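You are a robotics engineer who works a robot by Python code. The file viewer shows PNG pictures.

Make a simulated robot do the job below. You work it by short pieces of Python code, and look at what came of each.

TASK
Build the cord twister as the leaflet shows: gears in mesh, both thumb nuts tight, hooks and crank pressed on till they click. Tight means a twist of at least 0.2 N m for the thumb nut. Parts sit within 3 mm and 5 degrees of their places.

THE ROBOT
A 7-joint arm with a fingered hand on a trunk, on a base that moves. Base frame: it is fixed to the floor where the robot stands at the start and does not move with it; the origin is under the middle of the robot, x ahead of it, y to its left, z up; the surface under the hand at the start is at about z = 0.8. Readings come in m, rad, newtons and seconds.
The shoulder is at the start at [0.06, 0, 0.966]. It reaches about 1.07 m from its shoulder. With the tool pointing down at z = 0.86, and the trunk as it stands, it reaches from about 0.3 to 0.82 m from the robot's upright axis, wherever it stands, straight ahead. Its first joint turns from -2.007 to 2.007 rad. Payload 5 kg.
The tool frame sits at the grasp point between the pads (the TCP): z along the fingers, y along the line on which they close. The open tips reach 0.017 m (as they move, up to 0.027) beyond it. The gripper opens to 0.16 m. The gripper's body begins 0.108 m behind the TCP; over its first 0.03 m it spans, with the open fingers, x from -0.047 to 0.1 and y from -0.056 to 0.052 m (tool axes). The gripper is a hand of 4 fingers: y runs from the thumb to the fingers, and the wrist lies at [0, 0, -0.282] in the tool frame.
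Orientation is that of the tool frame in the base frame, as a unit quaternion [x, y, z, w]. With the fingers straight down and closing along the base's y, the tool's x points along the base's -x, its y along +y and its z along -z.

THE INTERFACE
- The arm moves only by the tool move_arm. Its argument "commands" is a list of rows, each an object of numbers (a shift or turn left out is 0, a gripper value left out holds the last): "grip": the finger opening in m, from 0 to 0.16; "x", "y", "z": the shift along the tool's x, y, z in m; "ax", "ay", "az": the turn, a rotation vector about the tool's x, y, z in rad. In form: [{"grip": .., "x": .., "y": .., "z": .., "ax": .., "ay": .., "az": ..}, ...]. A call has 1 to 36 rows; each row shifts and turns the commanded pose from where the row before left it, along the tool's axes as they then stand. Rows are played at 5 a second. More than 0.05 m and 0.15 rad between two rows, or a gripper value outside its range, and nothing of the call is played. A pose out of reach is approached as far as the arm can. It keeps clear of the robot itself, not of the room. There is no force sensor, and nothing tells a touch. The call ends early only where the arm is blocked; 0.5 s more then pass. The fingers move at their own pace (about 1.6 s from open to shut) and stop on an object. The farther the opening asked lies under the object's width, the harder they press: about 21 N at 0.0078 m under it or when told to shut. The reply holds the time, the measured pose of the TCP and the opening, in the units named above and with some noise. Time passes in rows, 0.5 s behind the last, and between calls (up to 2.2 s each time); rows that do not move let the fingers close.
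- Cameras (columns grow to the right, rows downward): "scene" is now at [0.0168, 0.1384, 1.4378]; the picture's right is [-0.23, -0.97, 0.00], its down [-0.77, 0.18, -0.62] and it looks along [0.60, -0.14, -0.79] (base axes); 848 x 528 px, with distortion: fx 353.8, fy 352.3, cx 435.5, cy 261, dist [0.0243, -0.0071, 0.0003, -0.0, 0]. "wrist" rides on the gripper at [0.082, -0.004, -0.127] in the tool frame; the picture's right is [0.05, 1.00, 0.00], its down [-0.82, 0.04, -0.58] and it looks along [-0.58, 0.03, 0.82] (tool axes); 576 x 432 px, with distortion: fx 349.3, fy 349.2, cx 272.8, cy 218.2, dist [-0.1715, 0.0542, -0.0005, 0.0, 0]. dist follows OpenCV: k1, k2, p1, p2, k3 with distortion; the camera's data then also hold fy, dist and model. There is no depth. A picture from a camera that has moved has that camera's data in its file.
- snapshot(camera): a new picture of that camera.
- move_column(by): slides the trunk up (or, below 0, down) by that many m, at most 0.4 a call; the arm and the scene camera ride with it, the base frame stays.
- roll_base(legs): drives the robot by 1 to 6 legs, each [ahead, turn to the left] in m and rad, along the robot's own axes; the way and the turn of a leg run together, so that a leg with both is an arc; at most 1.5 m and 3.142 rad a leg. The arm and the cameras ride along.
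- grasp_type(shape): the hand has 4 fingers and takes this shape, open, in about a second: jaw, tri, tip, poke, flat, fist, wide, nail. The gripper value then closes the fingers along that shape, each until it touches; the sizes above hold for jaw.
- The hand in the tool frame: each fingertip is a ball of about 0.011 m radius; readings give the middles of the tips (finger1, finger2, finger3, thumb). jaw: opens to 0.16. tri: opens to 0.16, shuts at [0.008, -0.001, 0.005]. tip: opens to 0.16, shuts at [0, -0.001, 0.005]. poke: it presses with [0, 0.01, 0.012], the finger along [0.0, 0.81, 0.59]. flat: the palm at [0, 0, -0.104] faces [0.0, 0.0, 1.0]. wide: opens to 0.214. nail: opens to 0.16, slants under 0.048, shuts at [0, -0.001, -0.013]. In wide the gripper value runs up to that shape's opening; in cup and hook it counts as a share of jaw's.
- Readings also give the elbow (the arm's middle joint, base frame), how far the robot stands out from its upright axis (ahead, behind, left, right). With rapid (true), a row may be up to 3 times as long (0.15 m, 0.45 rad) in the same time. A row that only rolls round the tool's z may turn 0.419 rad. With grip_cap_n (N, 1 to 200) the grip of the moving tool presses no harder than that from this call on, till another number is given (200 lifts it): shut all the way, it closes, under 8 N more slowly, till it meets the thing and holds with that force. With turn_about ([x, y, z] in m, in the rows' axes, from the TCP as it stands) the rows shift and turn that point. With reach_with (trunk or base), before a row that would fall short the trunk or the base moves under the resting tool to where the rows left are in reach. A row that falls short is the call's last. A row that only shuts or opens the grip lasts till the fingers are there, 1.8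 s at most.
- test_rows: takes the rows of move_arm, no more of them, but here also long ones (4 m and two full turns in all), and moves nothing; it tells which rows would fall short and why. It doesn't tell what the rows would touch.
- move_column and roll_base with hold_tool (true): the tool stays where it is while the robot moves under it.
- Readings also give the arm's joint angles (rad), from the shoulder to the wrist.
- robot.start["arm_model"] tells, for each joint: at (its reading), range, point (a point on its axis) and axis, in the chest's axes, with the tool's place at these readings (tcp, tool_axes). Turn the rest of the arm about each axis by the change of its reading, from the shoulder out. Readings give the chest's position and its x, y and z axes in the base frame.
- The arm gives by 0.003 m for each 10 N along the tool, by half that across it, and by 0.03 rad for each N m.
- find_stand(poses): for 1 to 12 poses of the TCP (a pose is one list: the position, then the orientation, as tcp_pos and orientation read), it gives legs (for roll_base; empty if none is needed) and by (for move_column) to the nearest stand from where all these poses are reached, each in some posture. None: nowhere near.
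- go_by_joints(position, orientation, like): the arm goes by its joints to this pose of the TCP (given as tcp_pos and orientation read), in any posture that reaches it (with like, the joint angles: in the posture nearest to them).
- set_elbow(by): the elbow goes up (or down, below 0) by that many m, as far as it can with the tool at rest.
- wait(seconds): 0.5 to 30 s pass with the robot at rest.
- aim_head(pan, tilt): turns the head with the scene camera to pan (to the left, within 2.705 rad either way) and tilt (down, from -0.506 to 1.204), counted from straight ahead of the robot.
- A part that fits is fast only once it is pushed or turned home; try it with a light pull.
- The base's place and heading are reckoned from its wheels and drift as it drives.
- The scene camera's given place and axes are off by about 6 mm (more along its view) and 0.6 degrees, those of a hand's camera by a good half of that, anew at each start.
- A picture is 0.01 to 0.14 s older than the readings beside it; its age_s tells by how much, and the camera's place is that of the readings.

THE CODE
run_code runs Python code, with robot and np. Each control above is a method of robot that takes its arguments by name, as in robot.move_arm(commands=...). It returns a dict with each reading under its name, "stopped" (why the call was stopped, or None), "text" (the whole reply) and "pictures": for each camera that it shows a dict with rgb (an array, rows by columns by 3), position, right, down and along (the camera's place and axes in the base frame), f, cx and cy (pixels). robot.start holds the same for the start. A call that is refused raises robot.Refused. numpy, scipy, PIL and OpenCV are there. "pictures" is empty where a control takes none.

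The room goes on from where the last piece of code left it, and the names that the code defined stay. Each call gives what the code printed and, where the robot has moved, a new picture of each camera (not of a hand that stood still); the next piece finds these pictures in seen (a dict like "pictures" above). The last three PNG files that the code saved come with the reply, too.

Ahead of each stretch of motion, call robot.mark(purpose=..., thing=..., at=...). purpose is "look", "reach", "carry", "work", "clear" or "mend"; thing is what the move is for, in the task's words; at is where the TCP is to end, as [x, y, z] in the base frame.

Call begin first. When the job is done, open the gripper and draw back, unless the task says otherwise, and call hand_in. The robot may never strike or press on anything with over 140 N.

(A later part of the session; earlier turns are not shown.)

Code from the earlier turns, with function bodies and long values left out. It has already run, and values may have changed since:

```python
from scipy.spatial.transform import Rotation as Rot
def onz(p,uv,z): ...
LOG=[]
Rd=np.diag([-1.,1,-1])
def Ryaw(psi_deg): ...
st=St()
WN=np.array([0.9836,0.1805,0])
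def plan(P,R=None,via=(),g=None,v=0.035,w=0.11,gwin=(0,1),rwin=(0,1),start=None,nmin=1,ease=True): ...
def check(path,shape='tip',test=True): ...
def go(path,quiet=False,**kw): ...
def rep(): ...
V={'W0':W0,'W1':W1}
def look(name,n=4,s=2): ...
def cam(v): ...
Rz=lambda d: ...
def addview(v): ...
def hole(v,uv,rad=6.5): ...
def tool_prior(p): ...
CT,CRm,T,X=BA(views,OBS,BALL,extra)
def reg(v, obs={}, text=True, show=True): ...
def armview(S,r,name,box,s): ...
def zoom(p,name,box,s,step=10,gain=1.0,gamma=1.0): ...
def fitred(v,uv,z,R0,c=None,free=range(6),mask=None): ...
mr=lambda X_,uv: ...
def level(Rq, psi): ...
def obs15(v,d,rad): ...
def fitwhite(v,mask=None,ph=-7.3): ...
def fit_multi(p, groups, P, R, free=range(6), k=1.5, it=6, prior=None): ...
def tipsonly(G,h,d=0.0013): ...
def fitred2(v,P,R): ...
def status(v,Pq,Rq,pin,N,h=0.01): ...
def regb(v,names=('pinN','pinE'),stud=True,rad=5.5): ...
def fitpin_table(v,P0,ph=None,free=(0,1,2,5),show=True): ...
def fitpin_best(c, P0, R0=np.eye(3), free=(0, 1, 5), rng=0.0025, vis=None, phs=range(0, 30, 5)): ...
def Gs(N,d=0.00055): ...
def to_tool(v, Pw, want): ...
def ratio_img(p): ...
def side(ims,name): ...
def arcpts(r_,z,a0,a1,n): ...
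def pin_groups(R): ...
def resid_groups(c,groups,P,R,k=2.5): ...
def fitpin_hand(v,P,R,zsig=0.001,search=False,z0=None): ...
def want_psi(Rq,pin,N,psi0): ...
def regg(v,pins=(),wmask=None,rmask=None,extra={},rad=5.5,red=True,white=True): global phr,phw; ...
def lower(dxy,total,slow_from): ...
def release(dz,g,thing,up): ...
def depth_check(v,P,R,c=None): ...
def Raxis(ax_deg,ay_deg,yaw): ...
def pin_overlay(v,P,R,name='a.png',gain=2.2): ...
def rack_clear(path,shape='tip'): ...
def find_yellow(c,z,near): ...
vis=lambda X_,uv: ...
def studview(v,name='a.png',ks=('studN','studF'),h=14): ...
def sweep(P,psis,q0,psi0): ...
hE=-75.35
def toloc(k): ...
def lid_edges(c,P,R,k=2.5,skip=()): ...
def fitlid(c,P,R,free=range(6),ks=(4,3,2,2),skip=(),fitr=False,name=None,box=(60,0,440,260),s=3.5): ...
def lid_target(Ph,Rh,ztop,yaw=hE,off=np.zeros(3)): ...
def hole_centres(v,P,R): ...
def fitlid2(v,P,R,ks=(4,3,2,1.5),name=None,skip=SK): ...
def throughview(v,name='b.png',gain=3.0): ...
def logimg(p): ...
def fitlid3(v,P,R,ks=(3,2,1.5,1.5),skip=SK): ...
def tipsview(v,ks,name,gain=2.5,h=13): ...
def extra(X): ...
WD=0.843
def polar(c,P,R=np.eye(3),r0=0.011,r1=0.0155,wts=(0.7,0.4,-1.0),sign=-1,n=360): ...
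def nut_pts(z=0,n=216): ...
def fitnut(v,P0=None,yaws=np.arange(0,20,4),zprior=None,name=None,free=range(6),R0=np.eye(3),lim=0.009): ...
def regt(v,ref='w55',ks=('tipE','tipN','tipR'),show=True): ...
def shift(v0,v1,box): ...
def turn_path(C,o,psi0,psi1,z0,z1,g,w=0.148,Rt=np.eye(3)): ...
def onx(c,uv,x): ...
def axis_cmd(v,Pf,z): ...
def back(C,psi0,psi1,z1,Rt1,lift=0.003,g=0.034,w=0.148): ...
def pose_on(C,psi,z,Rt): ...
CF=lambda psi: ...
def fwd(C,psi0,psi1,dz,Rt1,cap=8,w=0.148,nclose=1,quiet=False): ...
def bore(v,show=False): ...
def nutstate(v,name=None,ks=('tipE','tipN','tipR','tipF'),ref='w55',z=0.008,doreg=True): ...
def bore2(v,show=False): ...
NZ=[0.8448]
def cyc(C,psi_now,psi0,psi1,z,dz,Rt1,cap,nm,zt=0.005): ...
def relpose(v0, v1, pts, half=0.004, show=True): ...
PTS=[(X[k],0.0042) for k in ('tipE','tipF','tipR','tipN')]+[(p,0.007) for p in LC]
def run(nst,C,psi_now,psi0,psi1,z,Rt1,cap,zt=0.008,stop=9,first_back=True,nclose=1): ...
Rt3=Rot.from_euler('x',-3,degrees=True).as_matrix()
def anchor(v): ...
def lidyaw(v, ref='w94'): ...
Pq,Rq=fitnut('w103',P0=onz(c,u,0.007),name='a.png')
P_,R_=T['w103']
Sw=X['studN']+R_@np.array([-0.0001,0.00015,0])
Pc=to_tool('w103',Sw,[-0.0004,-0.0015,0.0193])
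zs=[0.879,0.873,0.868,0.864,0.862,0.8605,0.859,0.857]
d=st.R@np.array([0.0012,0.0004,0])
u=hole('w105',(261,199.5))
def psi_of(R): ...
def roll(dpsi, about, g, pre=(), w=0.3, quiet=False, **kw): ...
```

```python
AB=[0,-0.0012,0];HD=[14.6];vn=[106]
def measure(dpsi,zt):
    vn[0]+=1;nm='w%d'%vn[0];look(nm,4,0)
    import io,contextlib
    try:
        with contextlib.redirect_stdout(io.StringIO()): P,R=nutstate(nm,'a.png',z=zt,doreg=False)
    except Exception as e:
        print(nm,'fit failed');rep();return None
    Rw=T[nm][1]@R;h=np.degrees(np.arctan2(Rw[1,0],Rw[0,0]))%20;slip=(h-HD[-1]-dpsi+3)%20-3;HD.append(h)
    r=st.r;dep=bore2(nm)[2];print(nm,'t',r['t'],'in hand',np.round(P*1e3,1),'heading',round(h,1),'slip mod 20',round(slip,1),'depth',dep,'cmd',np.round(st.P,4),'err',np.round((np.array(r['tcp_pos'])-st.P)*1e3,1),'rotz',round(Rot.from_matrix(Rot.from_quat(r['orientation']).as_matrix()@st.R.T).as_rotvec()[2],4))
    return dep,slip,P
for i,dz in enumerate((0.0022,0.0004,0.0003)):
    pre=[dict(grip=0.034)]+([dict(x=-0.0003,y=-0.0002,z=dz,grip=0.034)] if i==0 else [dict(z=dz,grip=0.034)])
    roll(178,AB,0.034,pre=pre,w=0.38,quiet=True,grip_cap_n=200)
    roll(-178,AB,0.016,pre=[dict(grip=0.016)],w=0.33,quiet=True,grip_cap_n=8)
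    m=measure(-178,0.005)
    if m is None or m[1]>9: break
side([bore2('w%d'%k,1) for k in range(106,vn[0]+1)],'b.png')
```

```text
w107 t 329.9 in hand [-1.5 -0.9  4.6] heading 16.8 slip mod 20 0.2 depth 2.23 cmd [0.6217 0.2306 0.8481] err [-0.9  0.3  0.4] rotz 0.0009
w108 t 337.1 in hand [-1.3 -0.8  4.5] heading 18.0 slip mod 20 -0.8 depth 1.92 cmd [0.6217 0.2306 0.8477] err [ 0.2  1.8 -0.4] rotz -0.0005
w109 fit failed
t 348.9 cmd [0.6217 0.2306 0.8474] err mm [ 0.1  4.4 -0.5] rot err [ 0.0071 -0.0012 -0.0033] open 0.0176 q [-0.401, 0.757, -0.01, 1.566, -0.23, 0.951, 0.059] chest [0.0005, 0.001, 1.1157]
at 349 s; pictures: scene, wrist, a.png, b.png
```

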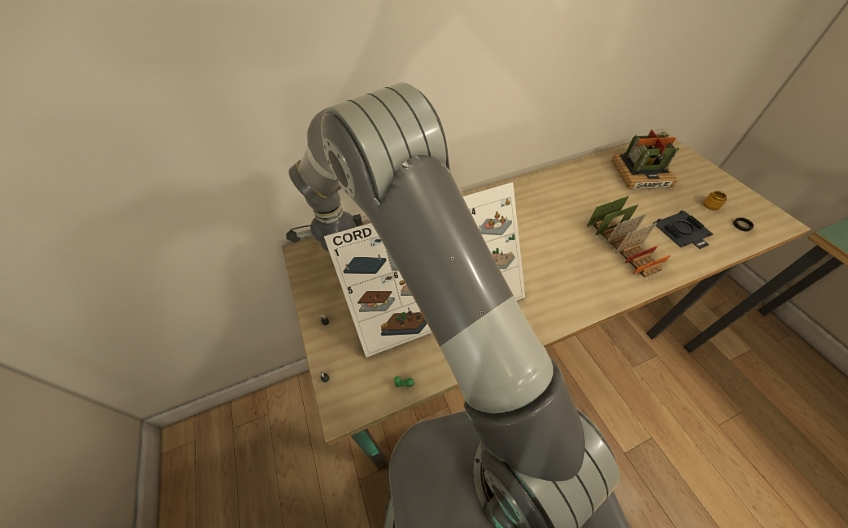

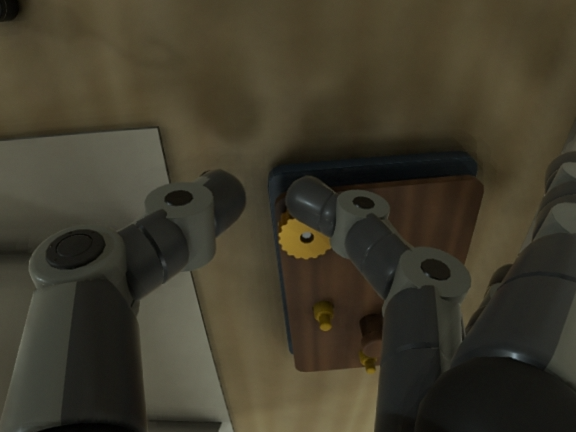

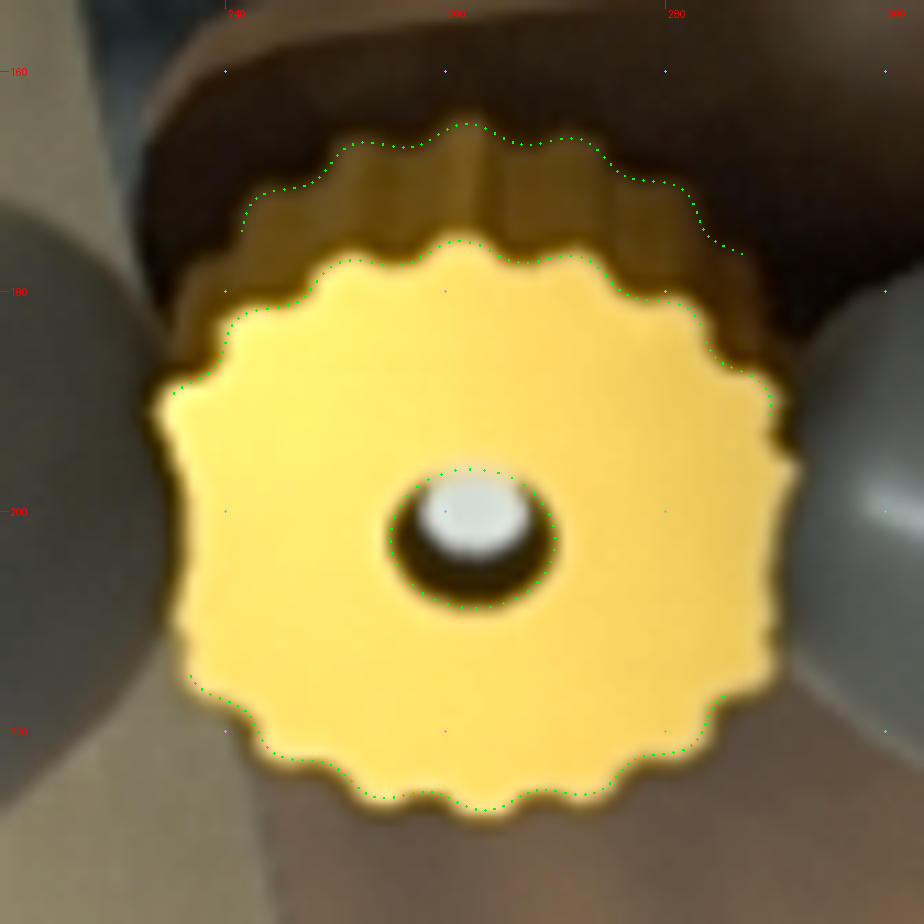

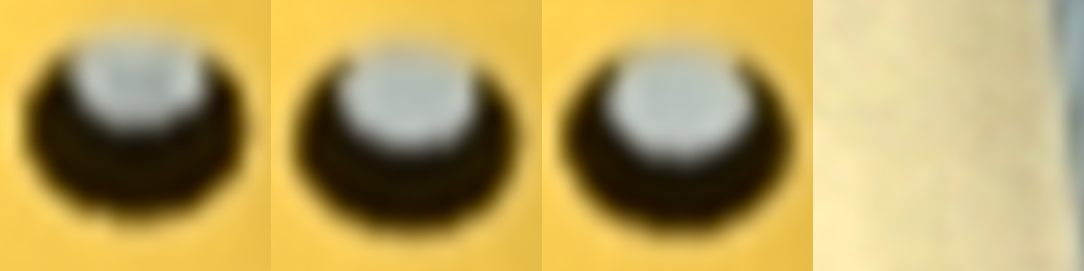

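```python
look('w109',8,0);addview('w109')
zoom(V['w109'],'a.png',(250,140,500,390),4,step=20,gamma=0.7)
zoom(V['w108'],'b.png',(220,100,470,370),4,step=20,gamma=0.7)
for P_,R_,r in LOG[-5:]: print(r['t'],r['stopped'],r['tcp_pos'],r['opening'],r['fingertips'],r['joint angles'],r['chest position'],r['text'][:0])
print(LOG[-1][2]['text']);print(LOG[-2][2]['text'])
```

```text
329.9 None [0.6208, 0.2309, 0.8485] 0.0227 [[0.0297, 0.0945, 0.0049], [-0.0002, 0.0203, 0.0059], [-0.0301, 0.0937, 0.0052], [0.0006, -0.0238, 0.0042]] [-0.417, 0.757, -0.037, 1.567, -0.22, 0.956, 0.044] [0.0007, -0.0004, 1.1158] 
333.4 None [0.6194, 0.2325, 0.8471] 0.0341 [[0.0306, 0.1241, -0.0146], [-0.0007, 0.0271, 0.006], [-0.0297, 0.1241, -0.0151], [0.0005, -0.0302, 0.0039]] [0.024, 0.846, 0.604, 1.58, -0.859, 1.051, -2.679] [0.0006, -0.0002, 1.1158] 
337.1 None [0.6219, 0.2324, 0.8473] 0.0228 [[0.0295, 0.0937, 0.0048], [-0.0001, 0.021, 0.0052], [-0.0297, 0.0951, 0.0036], [-0.0003, -0.0243, 0.0043]] [-0.41, 0.757, -0.026, 1.569, -0.229, 0.951, 0.056] [0.0006, -0.0006, 1.1158] 
340.8 None [0.6244, 0.2261, 0.8486] 0.0357 [[0.0302, 0.1254, -0.0142], [-0.0003, 0.0276, 0.0066], [-0.0303, 0.1233, -0.0138], [-0.0004, -0.0351, 0.0052]] [0.037, 0.848, 0.611, 1.574, -0.867, 1.054, -2.674] [0.0015, -0.0002, 1.1158] 
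348.9 None [0.6218, 0.235, 0.8469] 0.0176 [[0.0293, 0.1239, -0.0155], [-0.0005, 0.02, 0.0058], [-0.0296, 0.1239, -0.0148], [-0.0004, -0.0204, 0.0043]] [-0.401, 0.757, -0.01, 1.566, -0.23, 0.951, 0.059] [0.0005, 0.001, 1.1157] 
t: 348.9
tcp_pos: [0.6218, 0.235, 0.8469]
orientation: [0.683, 0.73, 0.003, -0.002]
opening: 0.0176
shape: tip
fingertips: [[0.0293, 0.1239, -0.0155], [-0.0005, 0.02, 0.0058], [-0.0296, 0.1239, -0.0148], [-0.0004, -0.0204, 0.0043]]
joint angles: [-0.401, 0.757, -0.01, 1.566, -0.23, 0.951, 0.059]
elbow: [0.3315, 0.115, 1.3713]
joints allow a turn about the tool's z of: [4.189, -3.491]
trunk travel left (down, up): [-0.725, 0.265]
robot x, y, heading: [-0.001, 0.0023, 0.001]
stands out: [0.764, 0.302, 0.345, 0.345]
chest position: [0.0005, 0.001, 1.1157]
chest axes: [[1.0, -0.0009, -0.0002], [0.0009, 1.0, -0.0008], [0.0002, 0.0008, 1.0]]
head pan, tilt: [-0.232, 0.906]
t: 340.8
tcp_pos: [0.6244, 0.2261, 0.8486]
orientation: [0.719, -0.695, 0.002, -0.002]
opening: 0.0357
shape: tip
fingertips: [[0.0302, 0.1254, -0.0142], [-0.0003, 0.0276, 0.0066], [-0.0303, 0.1233, -0.0138], [-0.0004, -0.0351, 0.0052]]
joint angles: [0.037, 0.848, 0.611, 1.574, -0.867, 1.054, -2.674]
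elbow: [0.3751, 0.0113, 1.3474]
joints allow a turn about the tool's z of: [6.283, -0.349]
trunk travel left (down, up): [-0.725, 0.265]
robot x, y, heading: [-0.001, 0.0023, 0.001]
stands out: [0.709, 0.302, 0.345, 0.345]
chest position: [0.0015, -0.0002, 1.1158]
chest axes: [[1.0, -0.0007, -0.0005], [0.0007, 1.0, 0.0006], [0.0005, -0.0006, 1.0]]
head pan, tilt: [-0.232, 0.906]
at 349 s; pictures: a.png, b.png
```

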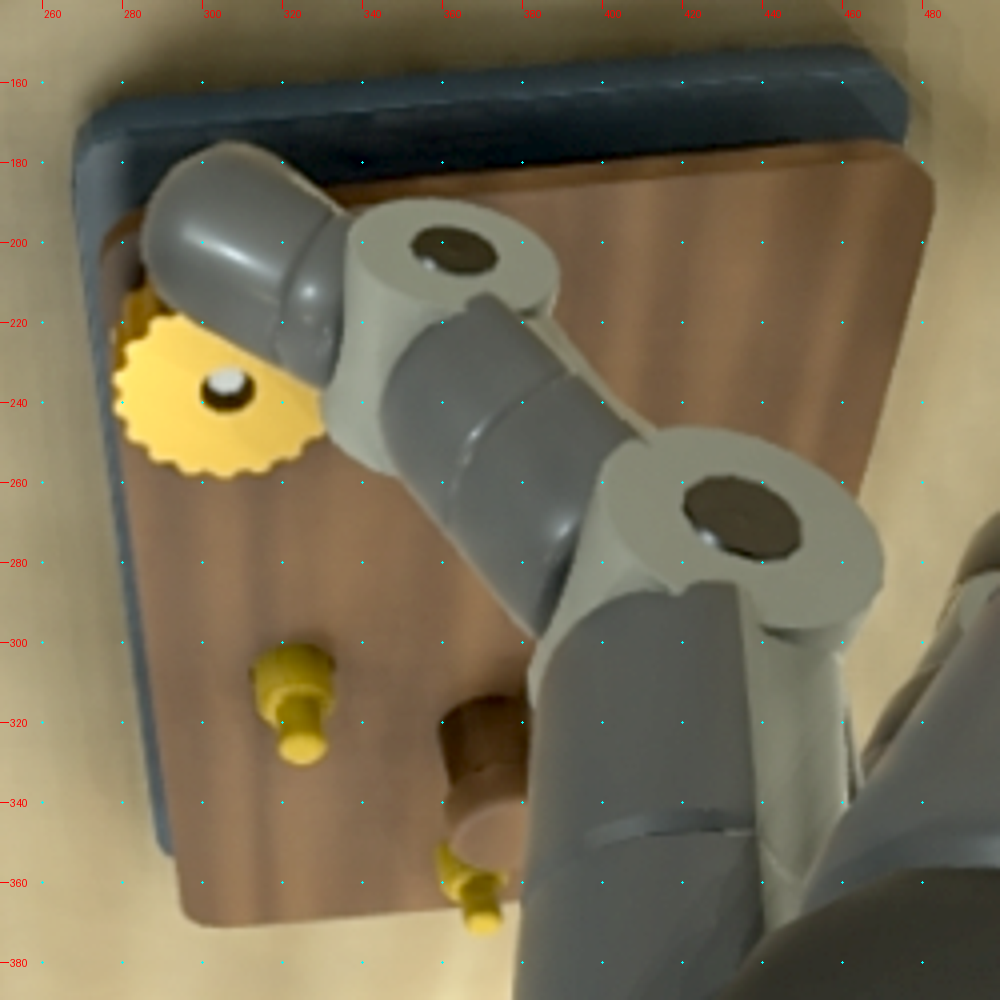

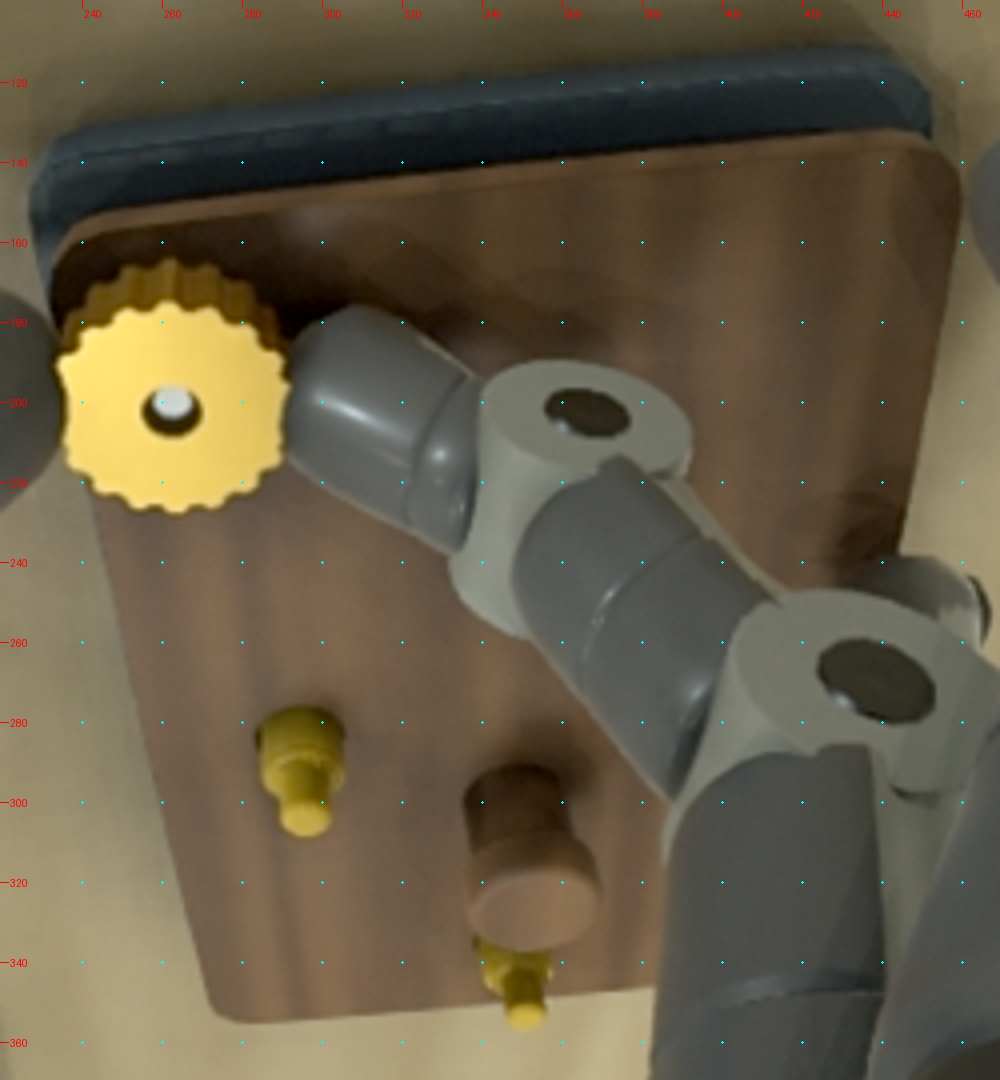

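```python
addview('w108')
def pts_of(v,px): return np.array([onz(cam(v),u,z) for u,z in px])
u8=hole('w108',(262.4,202.3));u9=hole('w109',(306.3,236.8),6)
A=pts_of('w108',[(u8,0.8442),((296,303.6),0.8443),((351.2,353.5),0.8443)]);B=pts_of('w109',[(u9,0.8442),((325,325.7),0.8443),((370.3,369.8),0.8443)])
print(A,np.array([X['studN'],X['tipN'],X['tipE']]),B)
def rigid2(A,B):
    a,b=A[:,:2]-A[:,:2].mean(0),B[:,:2]-B[:,:2].mean(0);th=np.degrees(np.arctan2((a[:,0]*b[:,1]-a[:,1]*b[:,0]).sum(),(a*b).sum()));R=Rz(th);t=B.mean(0)-R@A.mean(0);t[2]=0
    print('turn',round(th,2),'res mm',np.round((A@R.T+t-B)[:,:2]*1e3,1).tolist());return th,R,t
th,Rb,tb=rigid2(A,B)
X0={k:np.array(v).copy() for k,v in X.items()};hE0=hE
Xn={k:Rb@np.array(v)+tb for k,v in X0.items()}
for k in ('studN','studF','pinC','tipE','tipF','tipN','tipR'): print(k,np.round(Xn[k],4),'moved',np.round((Xn[k]-X0[k])[:2]*1e3,1),'to wall',round(WD-Xn[k]@WN,3))
```

```text
[[0.622  0.2324 0.8442]
 [0.6469 0.1692 0.8443]
 [0.6905 0.1242 0.8443]] [[0.6212 0.2315 0.8423]
 [0.6466 0.1661 0.8442]
 [0.6909 0.1212 0.8443]] [[0.6443 0.2193 0.8442]
 [0.667  0.1548 0.8443]
 [0.7091 0.1091 0.8443]]
turn -1.88 res mm [[-0.1, -0.1], [0.0, 0.4], [0.1, -0.3]]
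studN [0.6434 0.2184 0.8423] moved [ 22.2 -13.2] to wall 0.171
studF [0.7495 0.1171 0.8424] moved [ 18.9 -16.7] to wall 0.085
pinC [0.7014 0.1415 0.8193] moved [ 19.7 -15.1] to wall 0.128
tipE [0.7094 0.1058 0.8443] moved [ 18.5 -15.4] to wall 0.126
tipF [0.7284 0.1659 0.8443] moved [ 20.5 -16. ] to wall 0.097
tipN [0.6666 0.1521 0.8442] moved [ 20. -14.] to wall 0.16
tipR [0.6899 0.1925 0.8441] moved [ 21.4 -14.7] to wall 0.13
at 349 s; pictures: none, as the robot has not moved
```

```python
X.update(Xn);hE=hE0+th
Rl=Rz(hE);LC=[X['pinC']*[1,1,0]+[0,0,0.828]+Rl@np.array([a,b,0]) for a,b in ((0.0524,-0.0504),(0.0524,0.0506),(-0.0983,0.0506))]
PTS=[(X[k],0.0042) for k in ('tipE','tipF','tipR','tipN')]+[(p,0.007) for p in LC]
print(psi_of(st.R));CN=B[0]*[1,1,0]+[-0.0008,-0.001,0]
Pe,Re=pose_on(CN,90,0.857,np.eye(3))
pa=[(st.P+[0,0.005,0.001],st.R,0.018),(st.P+[0,0.007,0.008],st.R,0.026),(st.P+[0,0.007,0.018],st.R,0.034)]
pb=plan(Pe+[0,0,0.013],Ryaw(60),via=[st.P+[0.005,0.004,0.03]],g=0.036,w=0.148,start=pa[-1],ease=False)
pc=plan(Pe,Re,start=pb[-1],w=0.14,ease=False)
check(pa+pb+pc)
robot.mark(purpose='mend',thing='thumb nut',at=[float(x) for x in Pe])
go(pa+pb+pc,grip_cap_n=200)
look('w110',6,2)
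```

```text
-86.00079821329284
rows 25 min clear leaf,wall,arm,-ikerr [ 0.0264  0.0452  0.053  -0.    ] q end [ 0.04  0.86  0.59  1.51 -0.85  1.1  -2.72] q7 range [-2.72  0.06]
every row is in reach
fingertips at the last pose, as now bent (base frame): [[0.519, 0.19, 0.872], [0.623, 0.22, 0.851], [0.518, 0.25, 0.872], [0.664, 0.22, 0.853]]
t 354.4 cmd [0.6426 0.2183 0.857 ] err mm [-0.2  1.4 -0.2] rot err [-0.0014 -0.0014  0.0042] open 0.0367 q [0.031, 0.864, 0.588, 1.503, -0.85, 1.108, -2.721] chest [0.0003, 0.0005, 1.1158]
at 354 s; pictures: scene, wrist, w110.png
```

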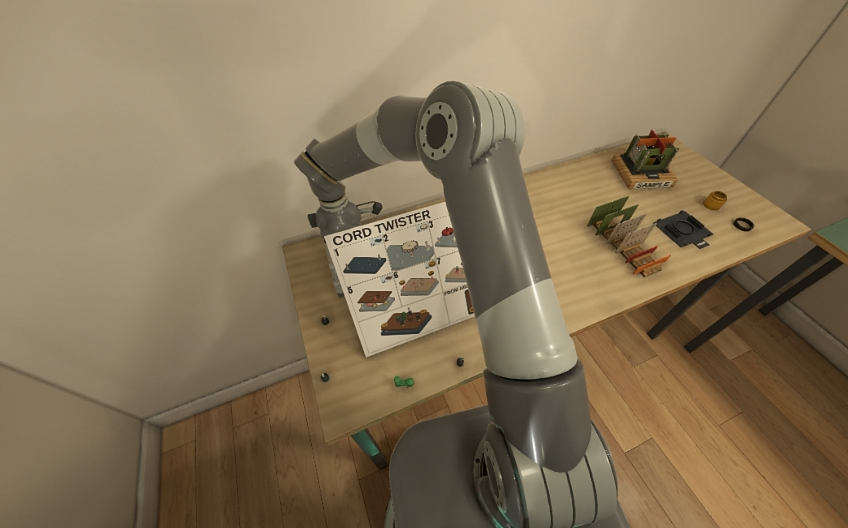

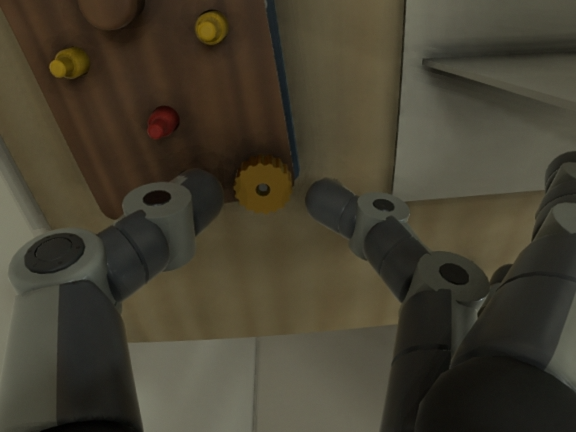

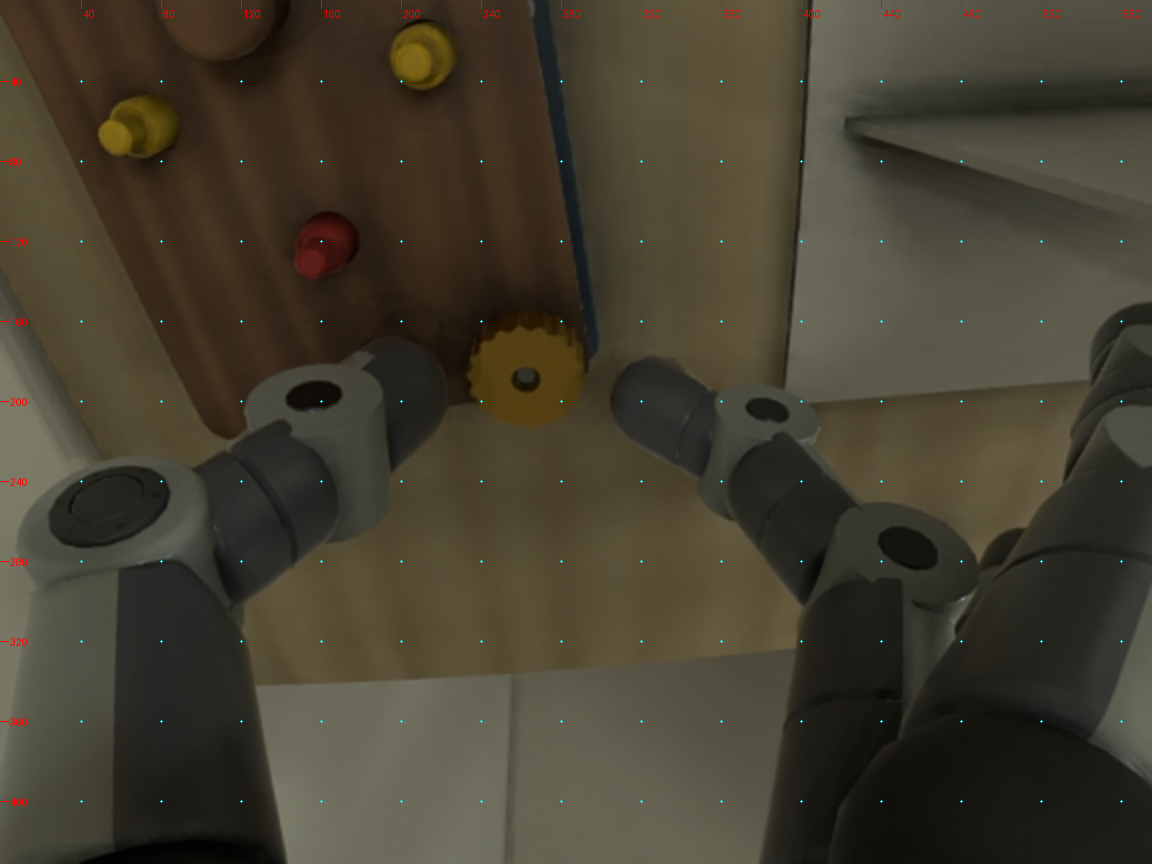

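```python
addview('w110');tipsview('w110',['tipF','tipN','tipR'],'b.png',gain=2.2)
NZ[0]=0.844;nutstate('w110','a.png',z=0.014,doreg=False);print(bore2('w110'))
u=hole('w110',(262.5,189));print(u,onz(cam('w110'),u,0.844),X['studN'],T['w110'][0]-st.P)
```

```text
tipF [55.9 68.3]
tipN [206.7  30.9]
tipR [155.4 131.7]
w110 P [-0.99 -1.   15.33] axis deg [0.3 0.3] yaw 11.8 {'n': [73, 69, 36, 64], 'rms': 0.19, 'bias': array([0.41, 0.18, 0.19, 0.16])}
  world top [643.55 220.09 841.38] cmd frame [643.64 219.31 841.67] lobe heading 18.5 tips [[0.0293, 0.1239, -0.0155], [-0.0004, 0.0281, 0.0062], [-0.0296, 0.1239, -0.0148], [-0.0007, -0.0295, 0.0037]]
(array([-0.04, -2.19]), 'tip below top mm', np.float64(2.0))
[262.5467 189.2946] [0.6436 0.2185 0.844 ] [0.6434 0.2184 0.8423] [-0.0001  0.0008 -0.0003]
at 354 s; pictures: b.png, a.png
```

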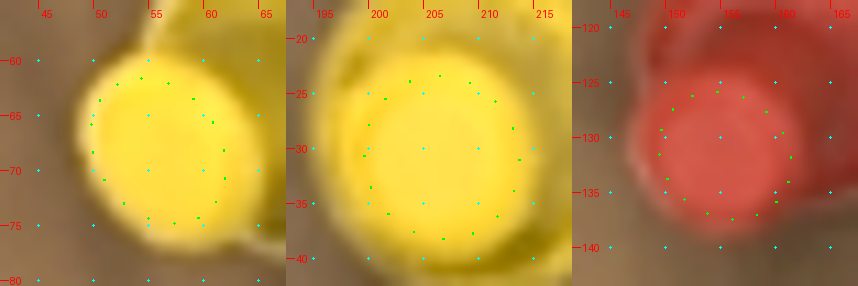

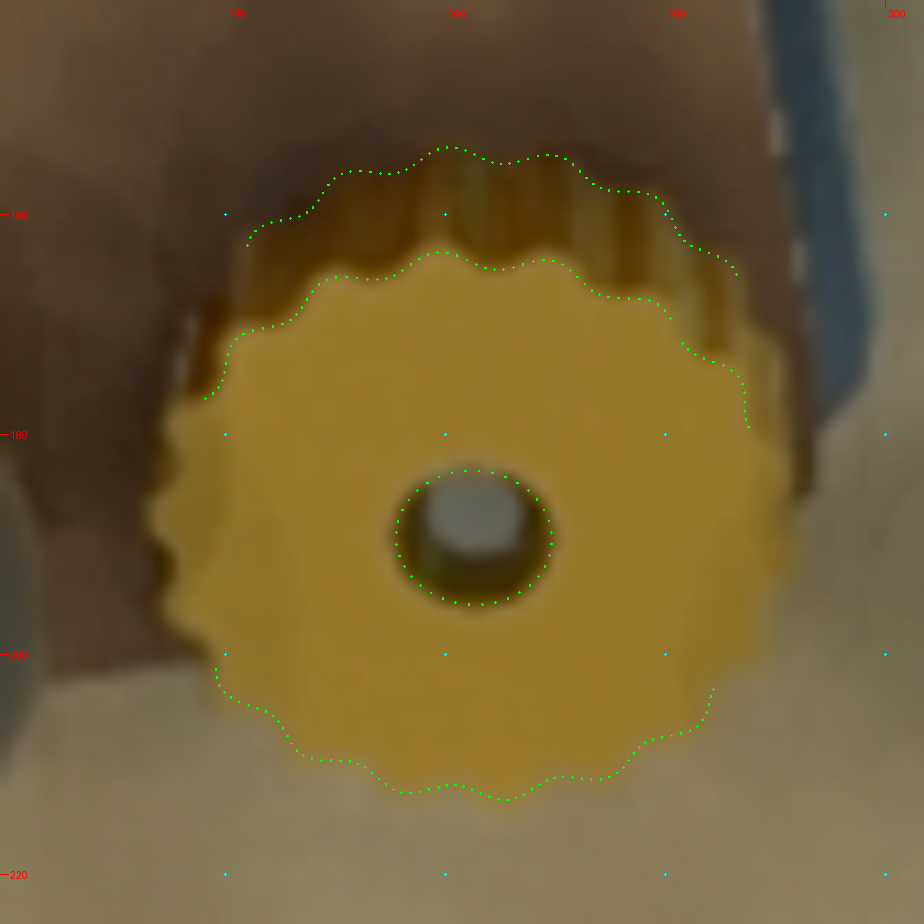

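```python
anchor('w110');HD=[18.5];vn=[110]
CN=np.array([0.6436,0.2185,0]);AB=[0,-0.0011,0]
robot.mark(purpose='work',thing='thumb nut',at=[0.6436,0.2185,0.8485])
Pt_=CN-st.R@np.array(AB);Pt_[2]=0.8486
go([(Pt_+[0,0,0.004],st.R,0.035),(Pt_+[0,0,0.0013],st.R,0.034),(Pt_,st.R,0.033)],quiet=True)
def stroke(dpsi,first=False,dback=None,lift=0.003):
    if not first:
        roll(dback or dpsi,AB,0.034,pre=[dict(grip=0.034),dict(z=-lift,grip=0.034)],w=0.36,quiet=True,grip_cap_n=200)
        e=np.array(st.r['tcp_pos'])-st.P
        if np.abs(e).max()>0.0035 or st.r['fingertips'][3][1]<-0.0325: print('return off',e,st.r['fingertips']);return None
    roll(-dpsi,AB,0.016,pre=([] if first else [dict(z=lift,grip=0.034)])+[dict(grip=0.016)],w=0.30,quiet=True,grip_cap_n=8)
    return measure(-dpsi,0.006)
m=stroke(176,True)
if m and m[1]<9: m=stroke(176)
side([bore2('w%d'%k,1) for k in range(110,vn[0]+1)],'b.png')
```

```text
re-anchored by [-0.09  0.81 -0.29] rot [-0.0023 -0.0005  0.0043]
w111 t 359.1 in hand [-1.3 -0.9  6.2] heading 3.5 slip mod 20 1.0 depth 1.43 cmd [0.6447 0.2186 0.8486] err [-0.7  0.2 -0.5] rotz -0.0061
w112 t 366.9 in hand [-1.5 -0.9  7. ] heading 7.0 slip mod 20 -0.5 depth 0.94 cmd [0.6447 0.2186 0.8486] err [0.4 1.1 0.9] rotz -0.0076
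at 367 s; pictures: scene, wrist, a.png, b.png
```

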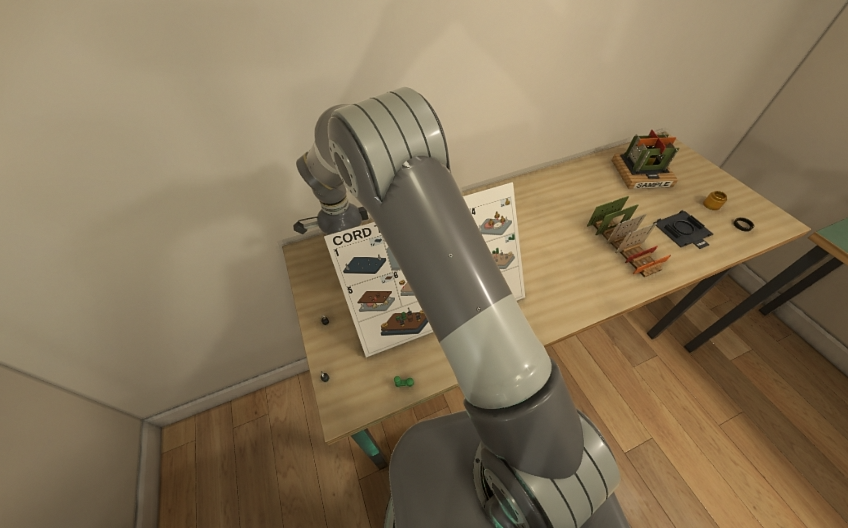

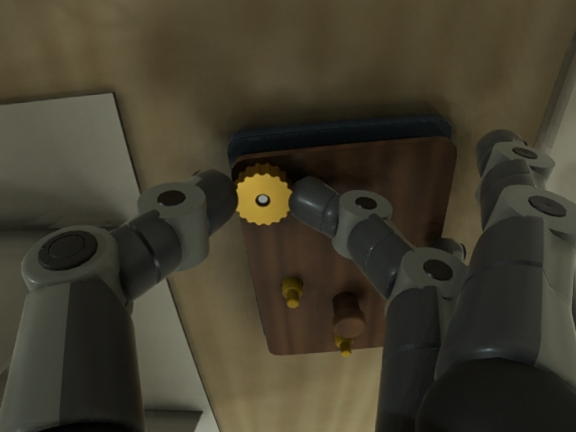

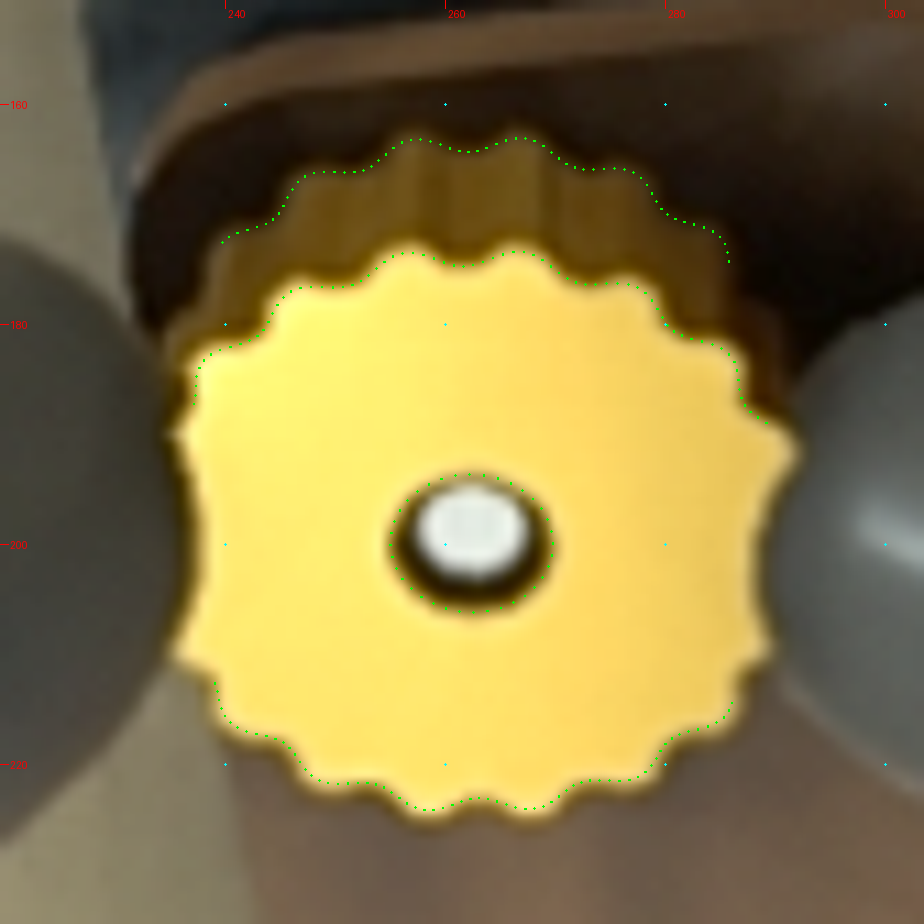

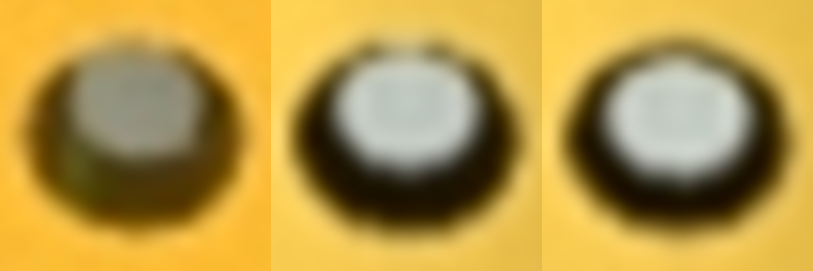

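```python
NZ[0]=0.8424
for v in ('w86','w87','w88','w89','w91','w95','w96','w98','w100'): print(v,bore2(v))
m=stroke(176)
side([bore2(v,1) for v in ('w112','w113','w100')],'b.png')
```

```text
w86 (array([ 0.01, -0.04]), 'tip below top mm', np.float64(0.04))
w87 (array([0.03, 0.09]), 'tip below top mm', np.float64(-0.1))
w88 (array([0.01, 0.1 ]), 'tip below top mm', np.float64(-0.11))
w89 (array([0.05, 0.05]), 'tip below top mm', np.float64(-0.06))
w91 (array([-0.02,  0.18]), 'tip below top mm', np.float64(-0.2))
w95 (array([-0.06, -0.  ]), 'tip below top mm', np.float64(0.0))
w96 (array([-0.06,  0.01]), 'tip below top mm', np.float64(-0.01))
w98 (array([0.05, 0.13]), 'tip below top mm', np.float64(-0.11))
w100 (array([-0.06,  0.13]), 'tip below top mm', np.float64(-0.11))
w113 t 374.8 in hand [-1.3 -0.9  7. ] heading 9.1 slip mod 20 -1.9 depth 0.65 cmd [0.6447 0.2186 0.8486] err [ 0.3  0.2 -0.6] rotz -0.0061
at 375 s; pictures: scene, wrist, a.png, b.png
```

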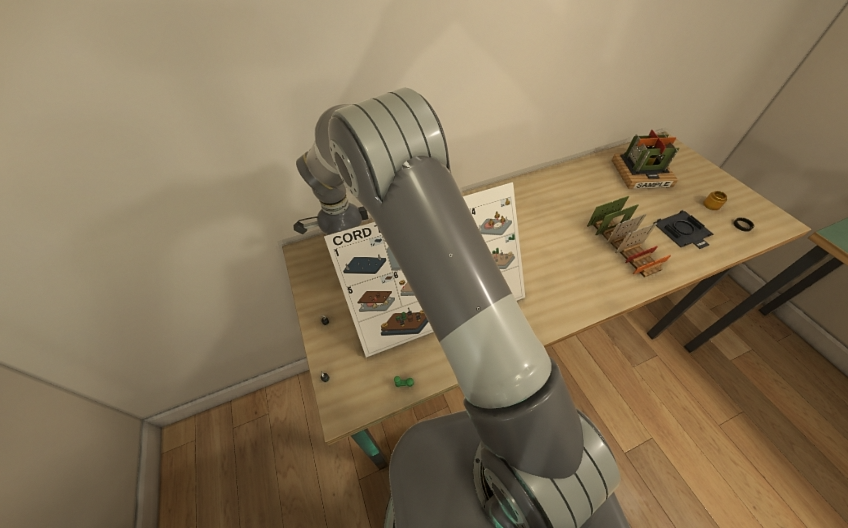

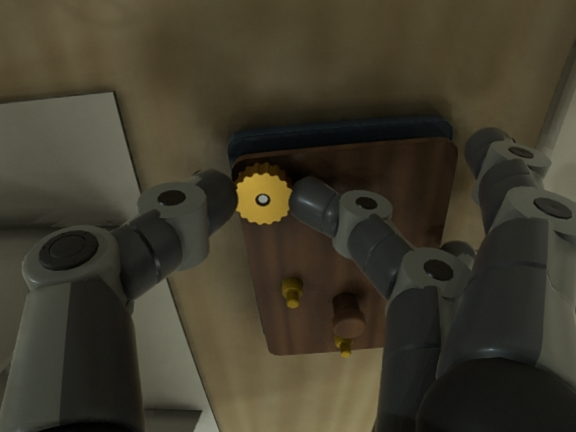

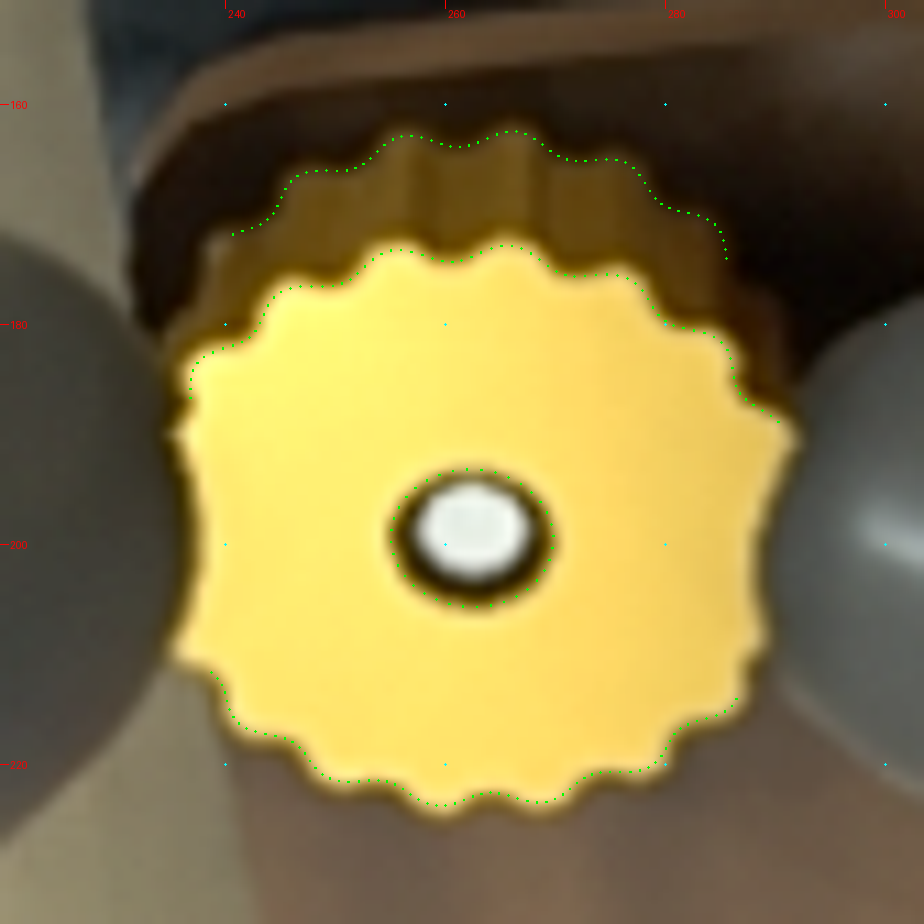

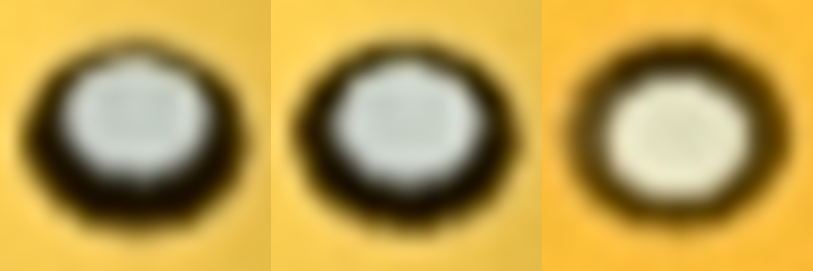

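```python
m=stroke(176)
side([bore2(v,1) for v in ('w113','w114','w100')],'b.png')
```

```text
w114 t 383.3 in hand [-1.7 -0.8  8.2] heading 14.8 slip mod 20 1.6 depth 0.27 cmd [0.6447 0.2186 0.8486] err [0.9 0.1 0.4] rotz 0.0024
at 383 s; pictures: scene, wrist, a.png, b.png
```

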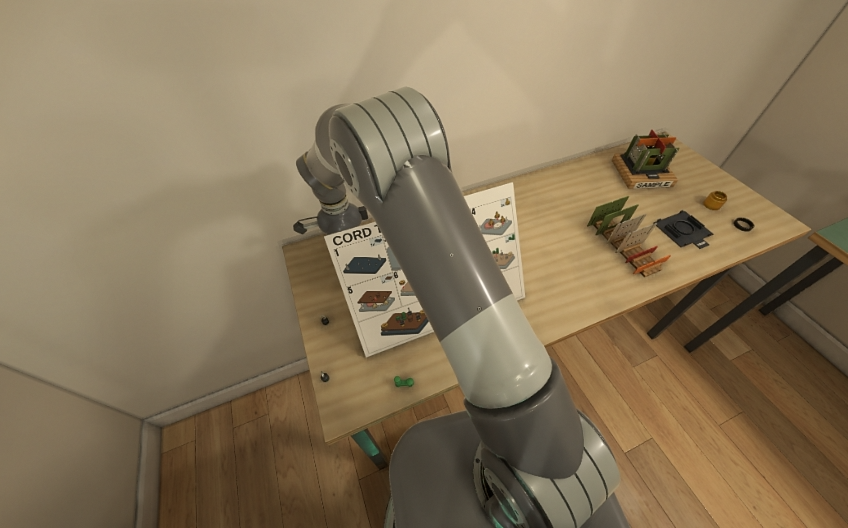

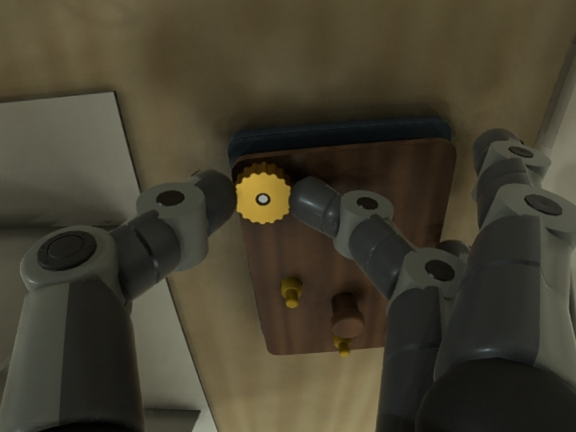

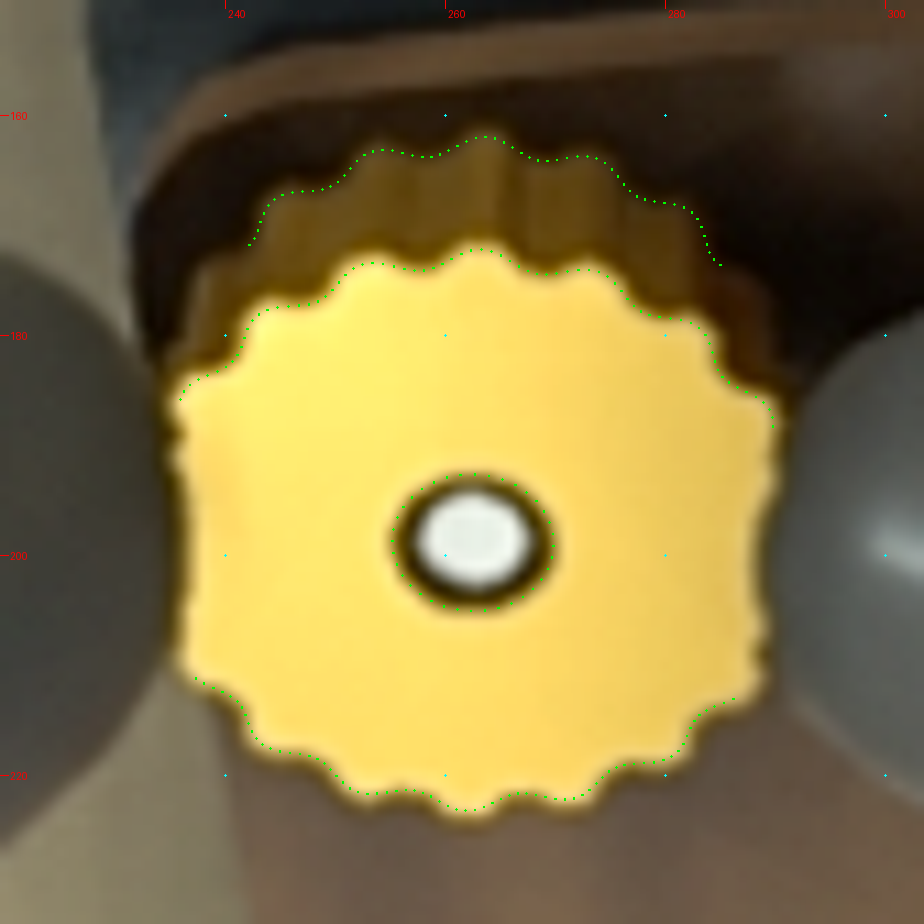

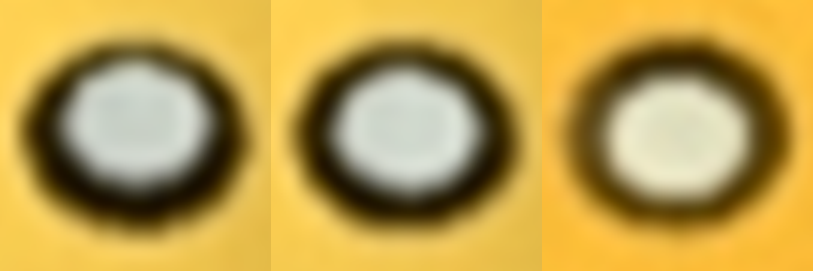

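```python
addview('w113');addview('w114');relpose('w113','w114',PTS)
CN=np.array([0.6436,0.2180,0])
back(CN,psi_of(st.R),-32,0.8462,Rt3,lift=0.003)
look('w115',4,0);vn=[115];nutstate('w115','a.png',z=0.005,doreg=False);print(bore2('w115'));rep()
```

```text
w113 w114 7 moved mm [-0.13  0.33  0.43] cmd [0. 0. 0.] turn [ 0.001  -0.0024  0.0048] res [ 0.3 -0.1 -2.2  0.  -1.7 -0.1  0.5  0.2  0.2  0.1 -2.6  0.1  0.5 -0.1]
w115 P [-1.32 -0.86  6.2 ] axis deg [-0.2 -3.2] yaw 13.4 {'n': [75, 69, 36, 64], 'rms': 0.15, 'bias': array([0.15, 0.21, 0.07, 0.33])}
  world top [645.51 217.99 840.43] cmd frame [644.78 217.39 839.97] lobe heading 14.7 tips [[0.0304, 0.1231, -0.0126], [0.0001, 0.0263, 0.0062], [-0.0295, 0.1254, -0.0135], [0.0002, -0.03, 0.0044]]
(array([-0.04, -0.36]), 'tip below top mm', np.float64(0.3))
t 385.9 cmd [0.6439 0.2185 0.8462] err mm [2.1 0.3 1.5] rot err [0.0009 0.0043 0.0031] open 0.0334 q [-0.19, 0.78, 0.218, 1.548, -0.412, 0.925, -0.801] chest [0.0001, 0.0001, 1.1161]
at 386 s; pictures: scene, wrist, a.png
```

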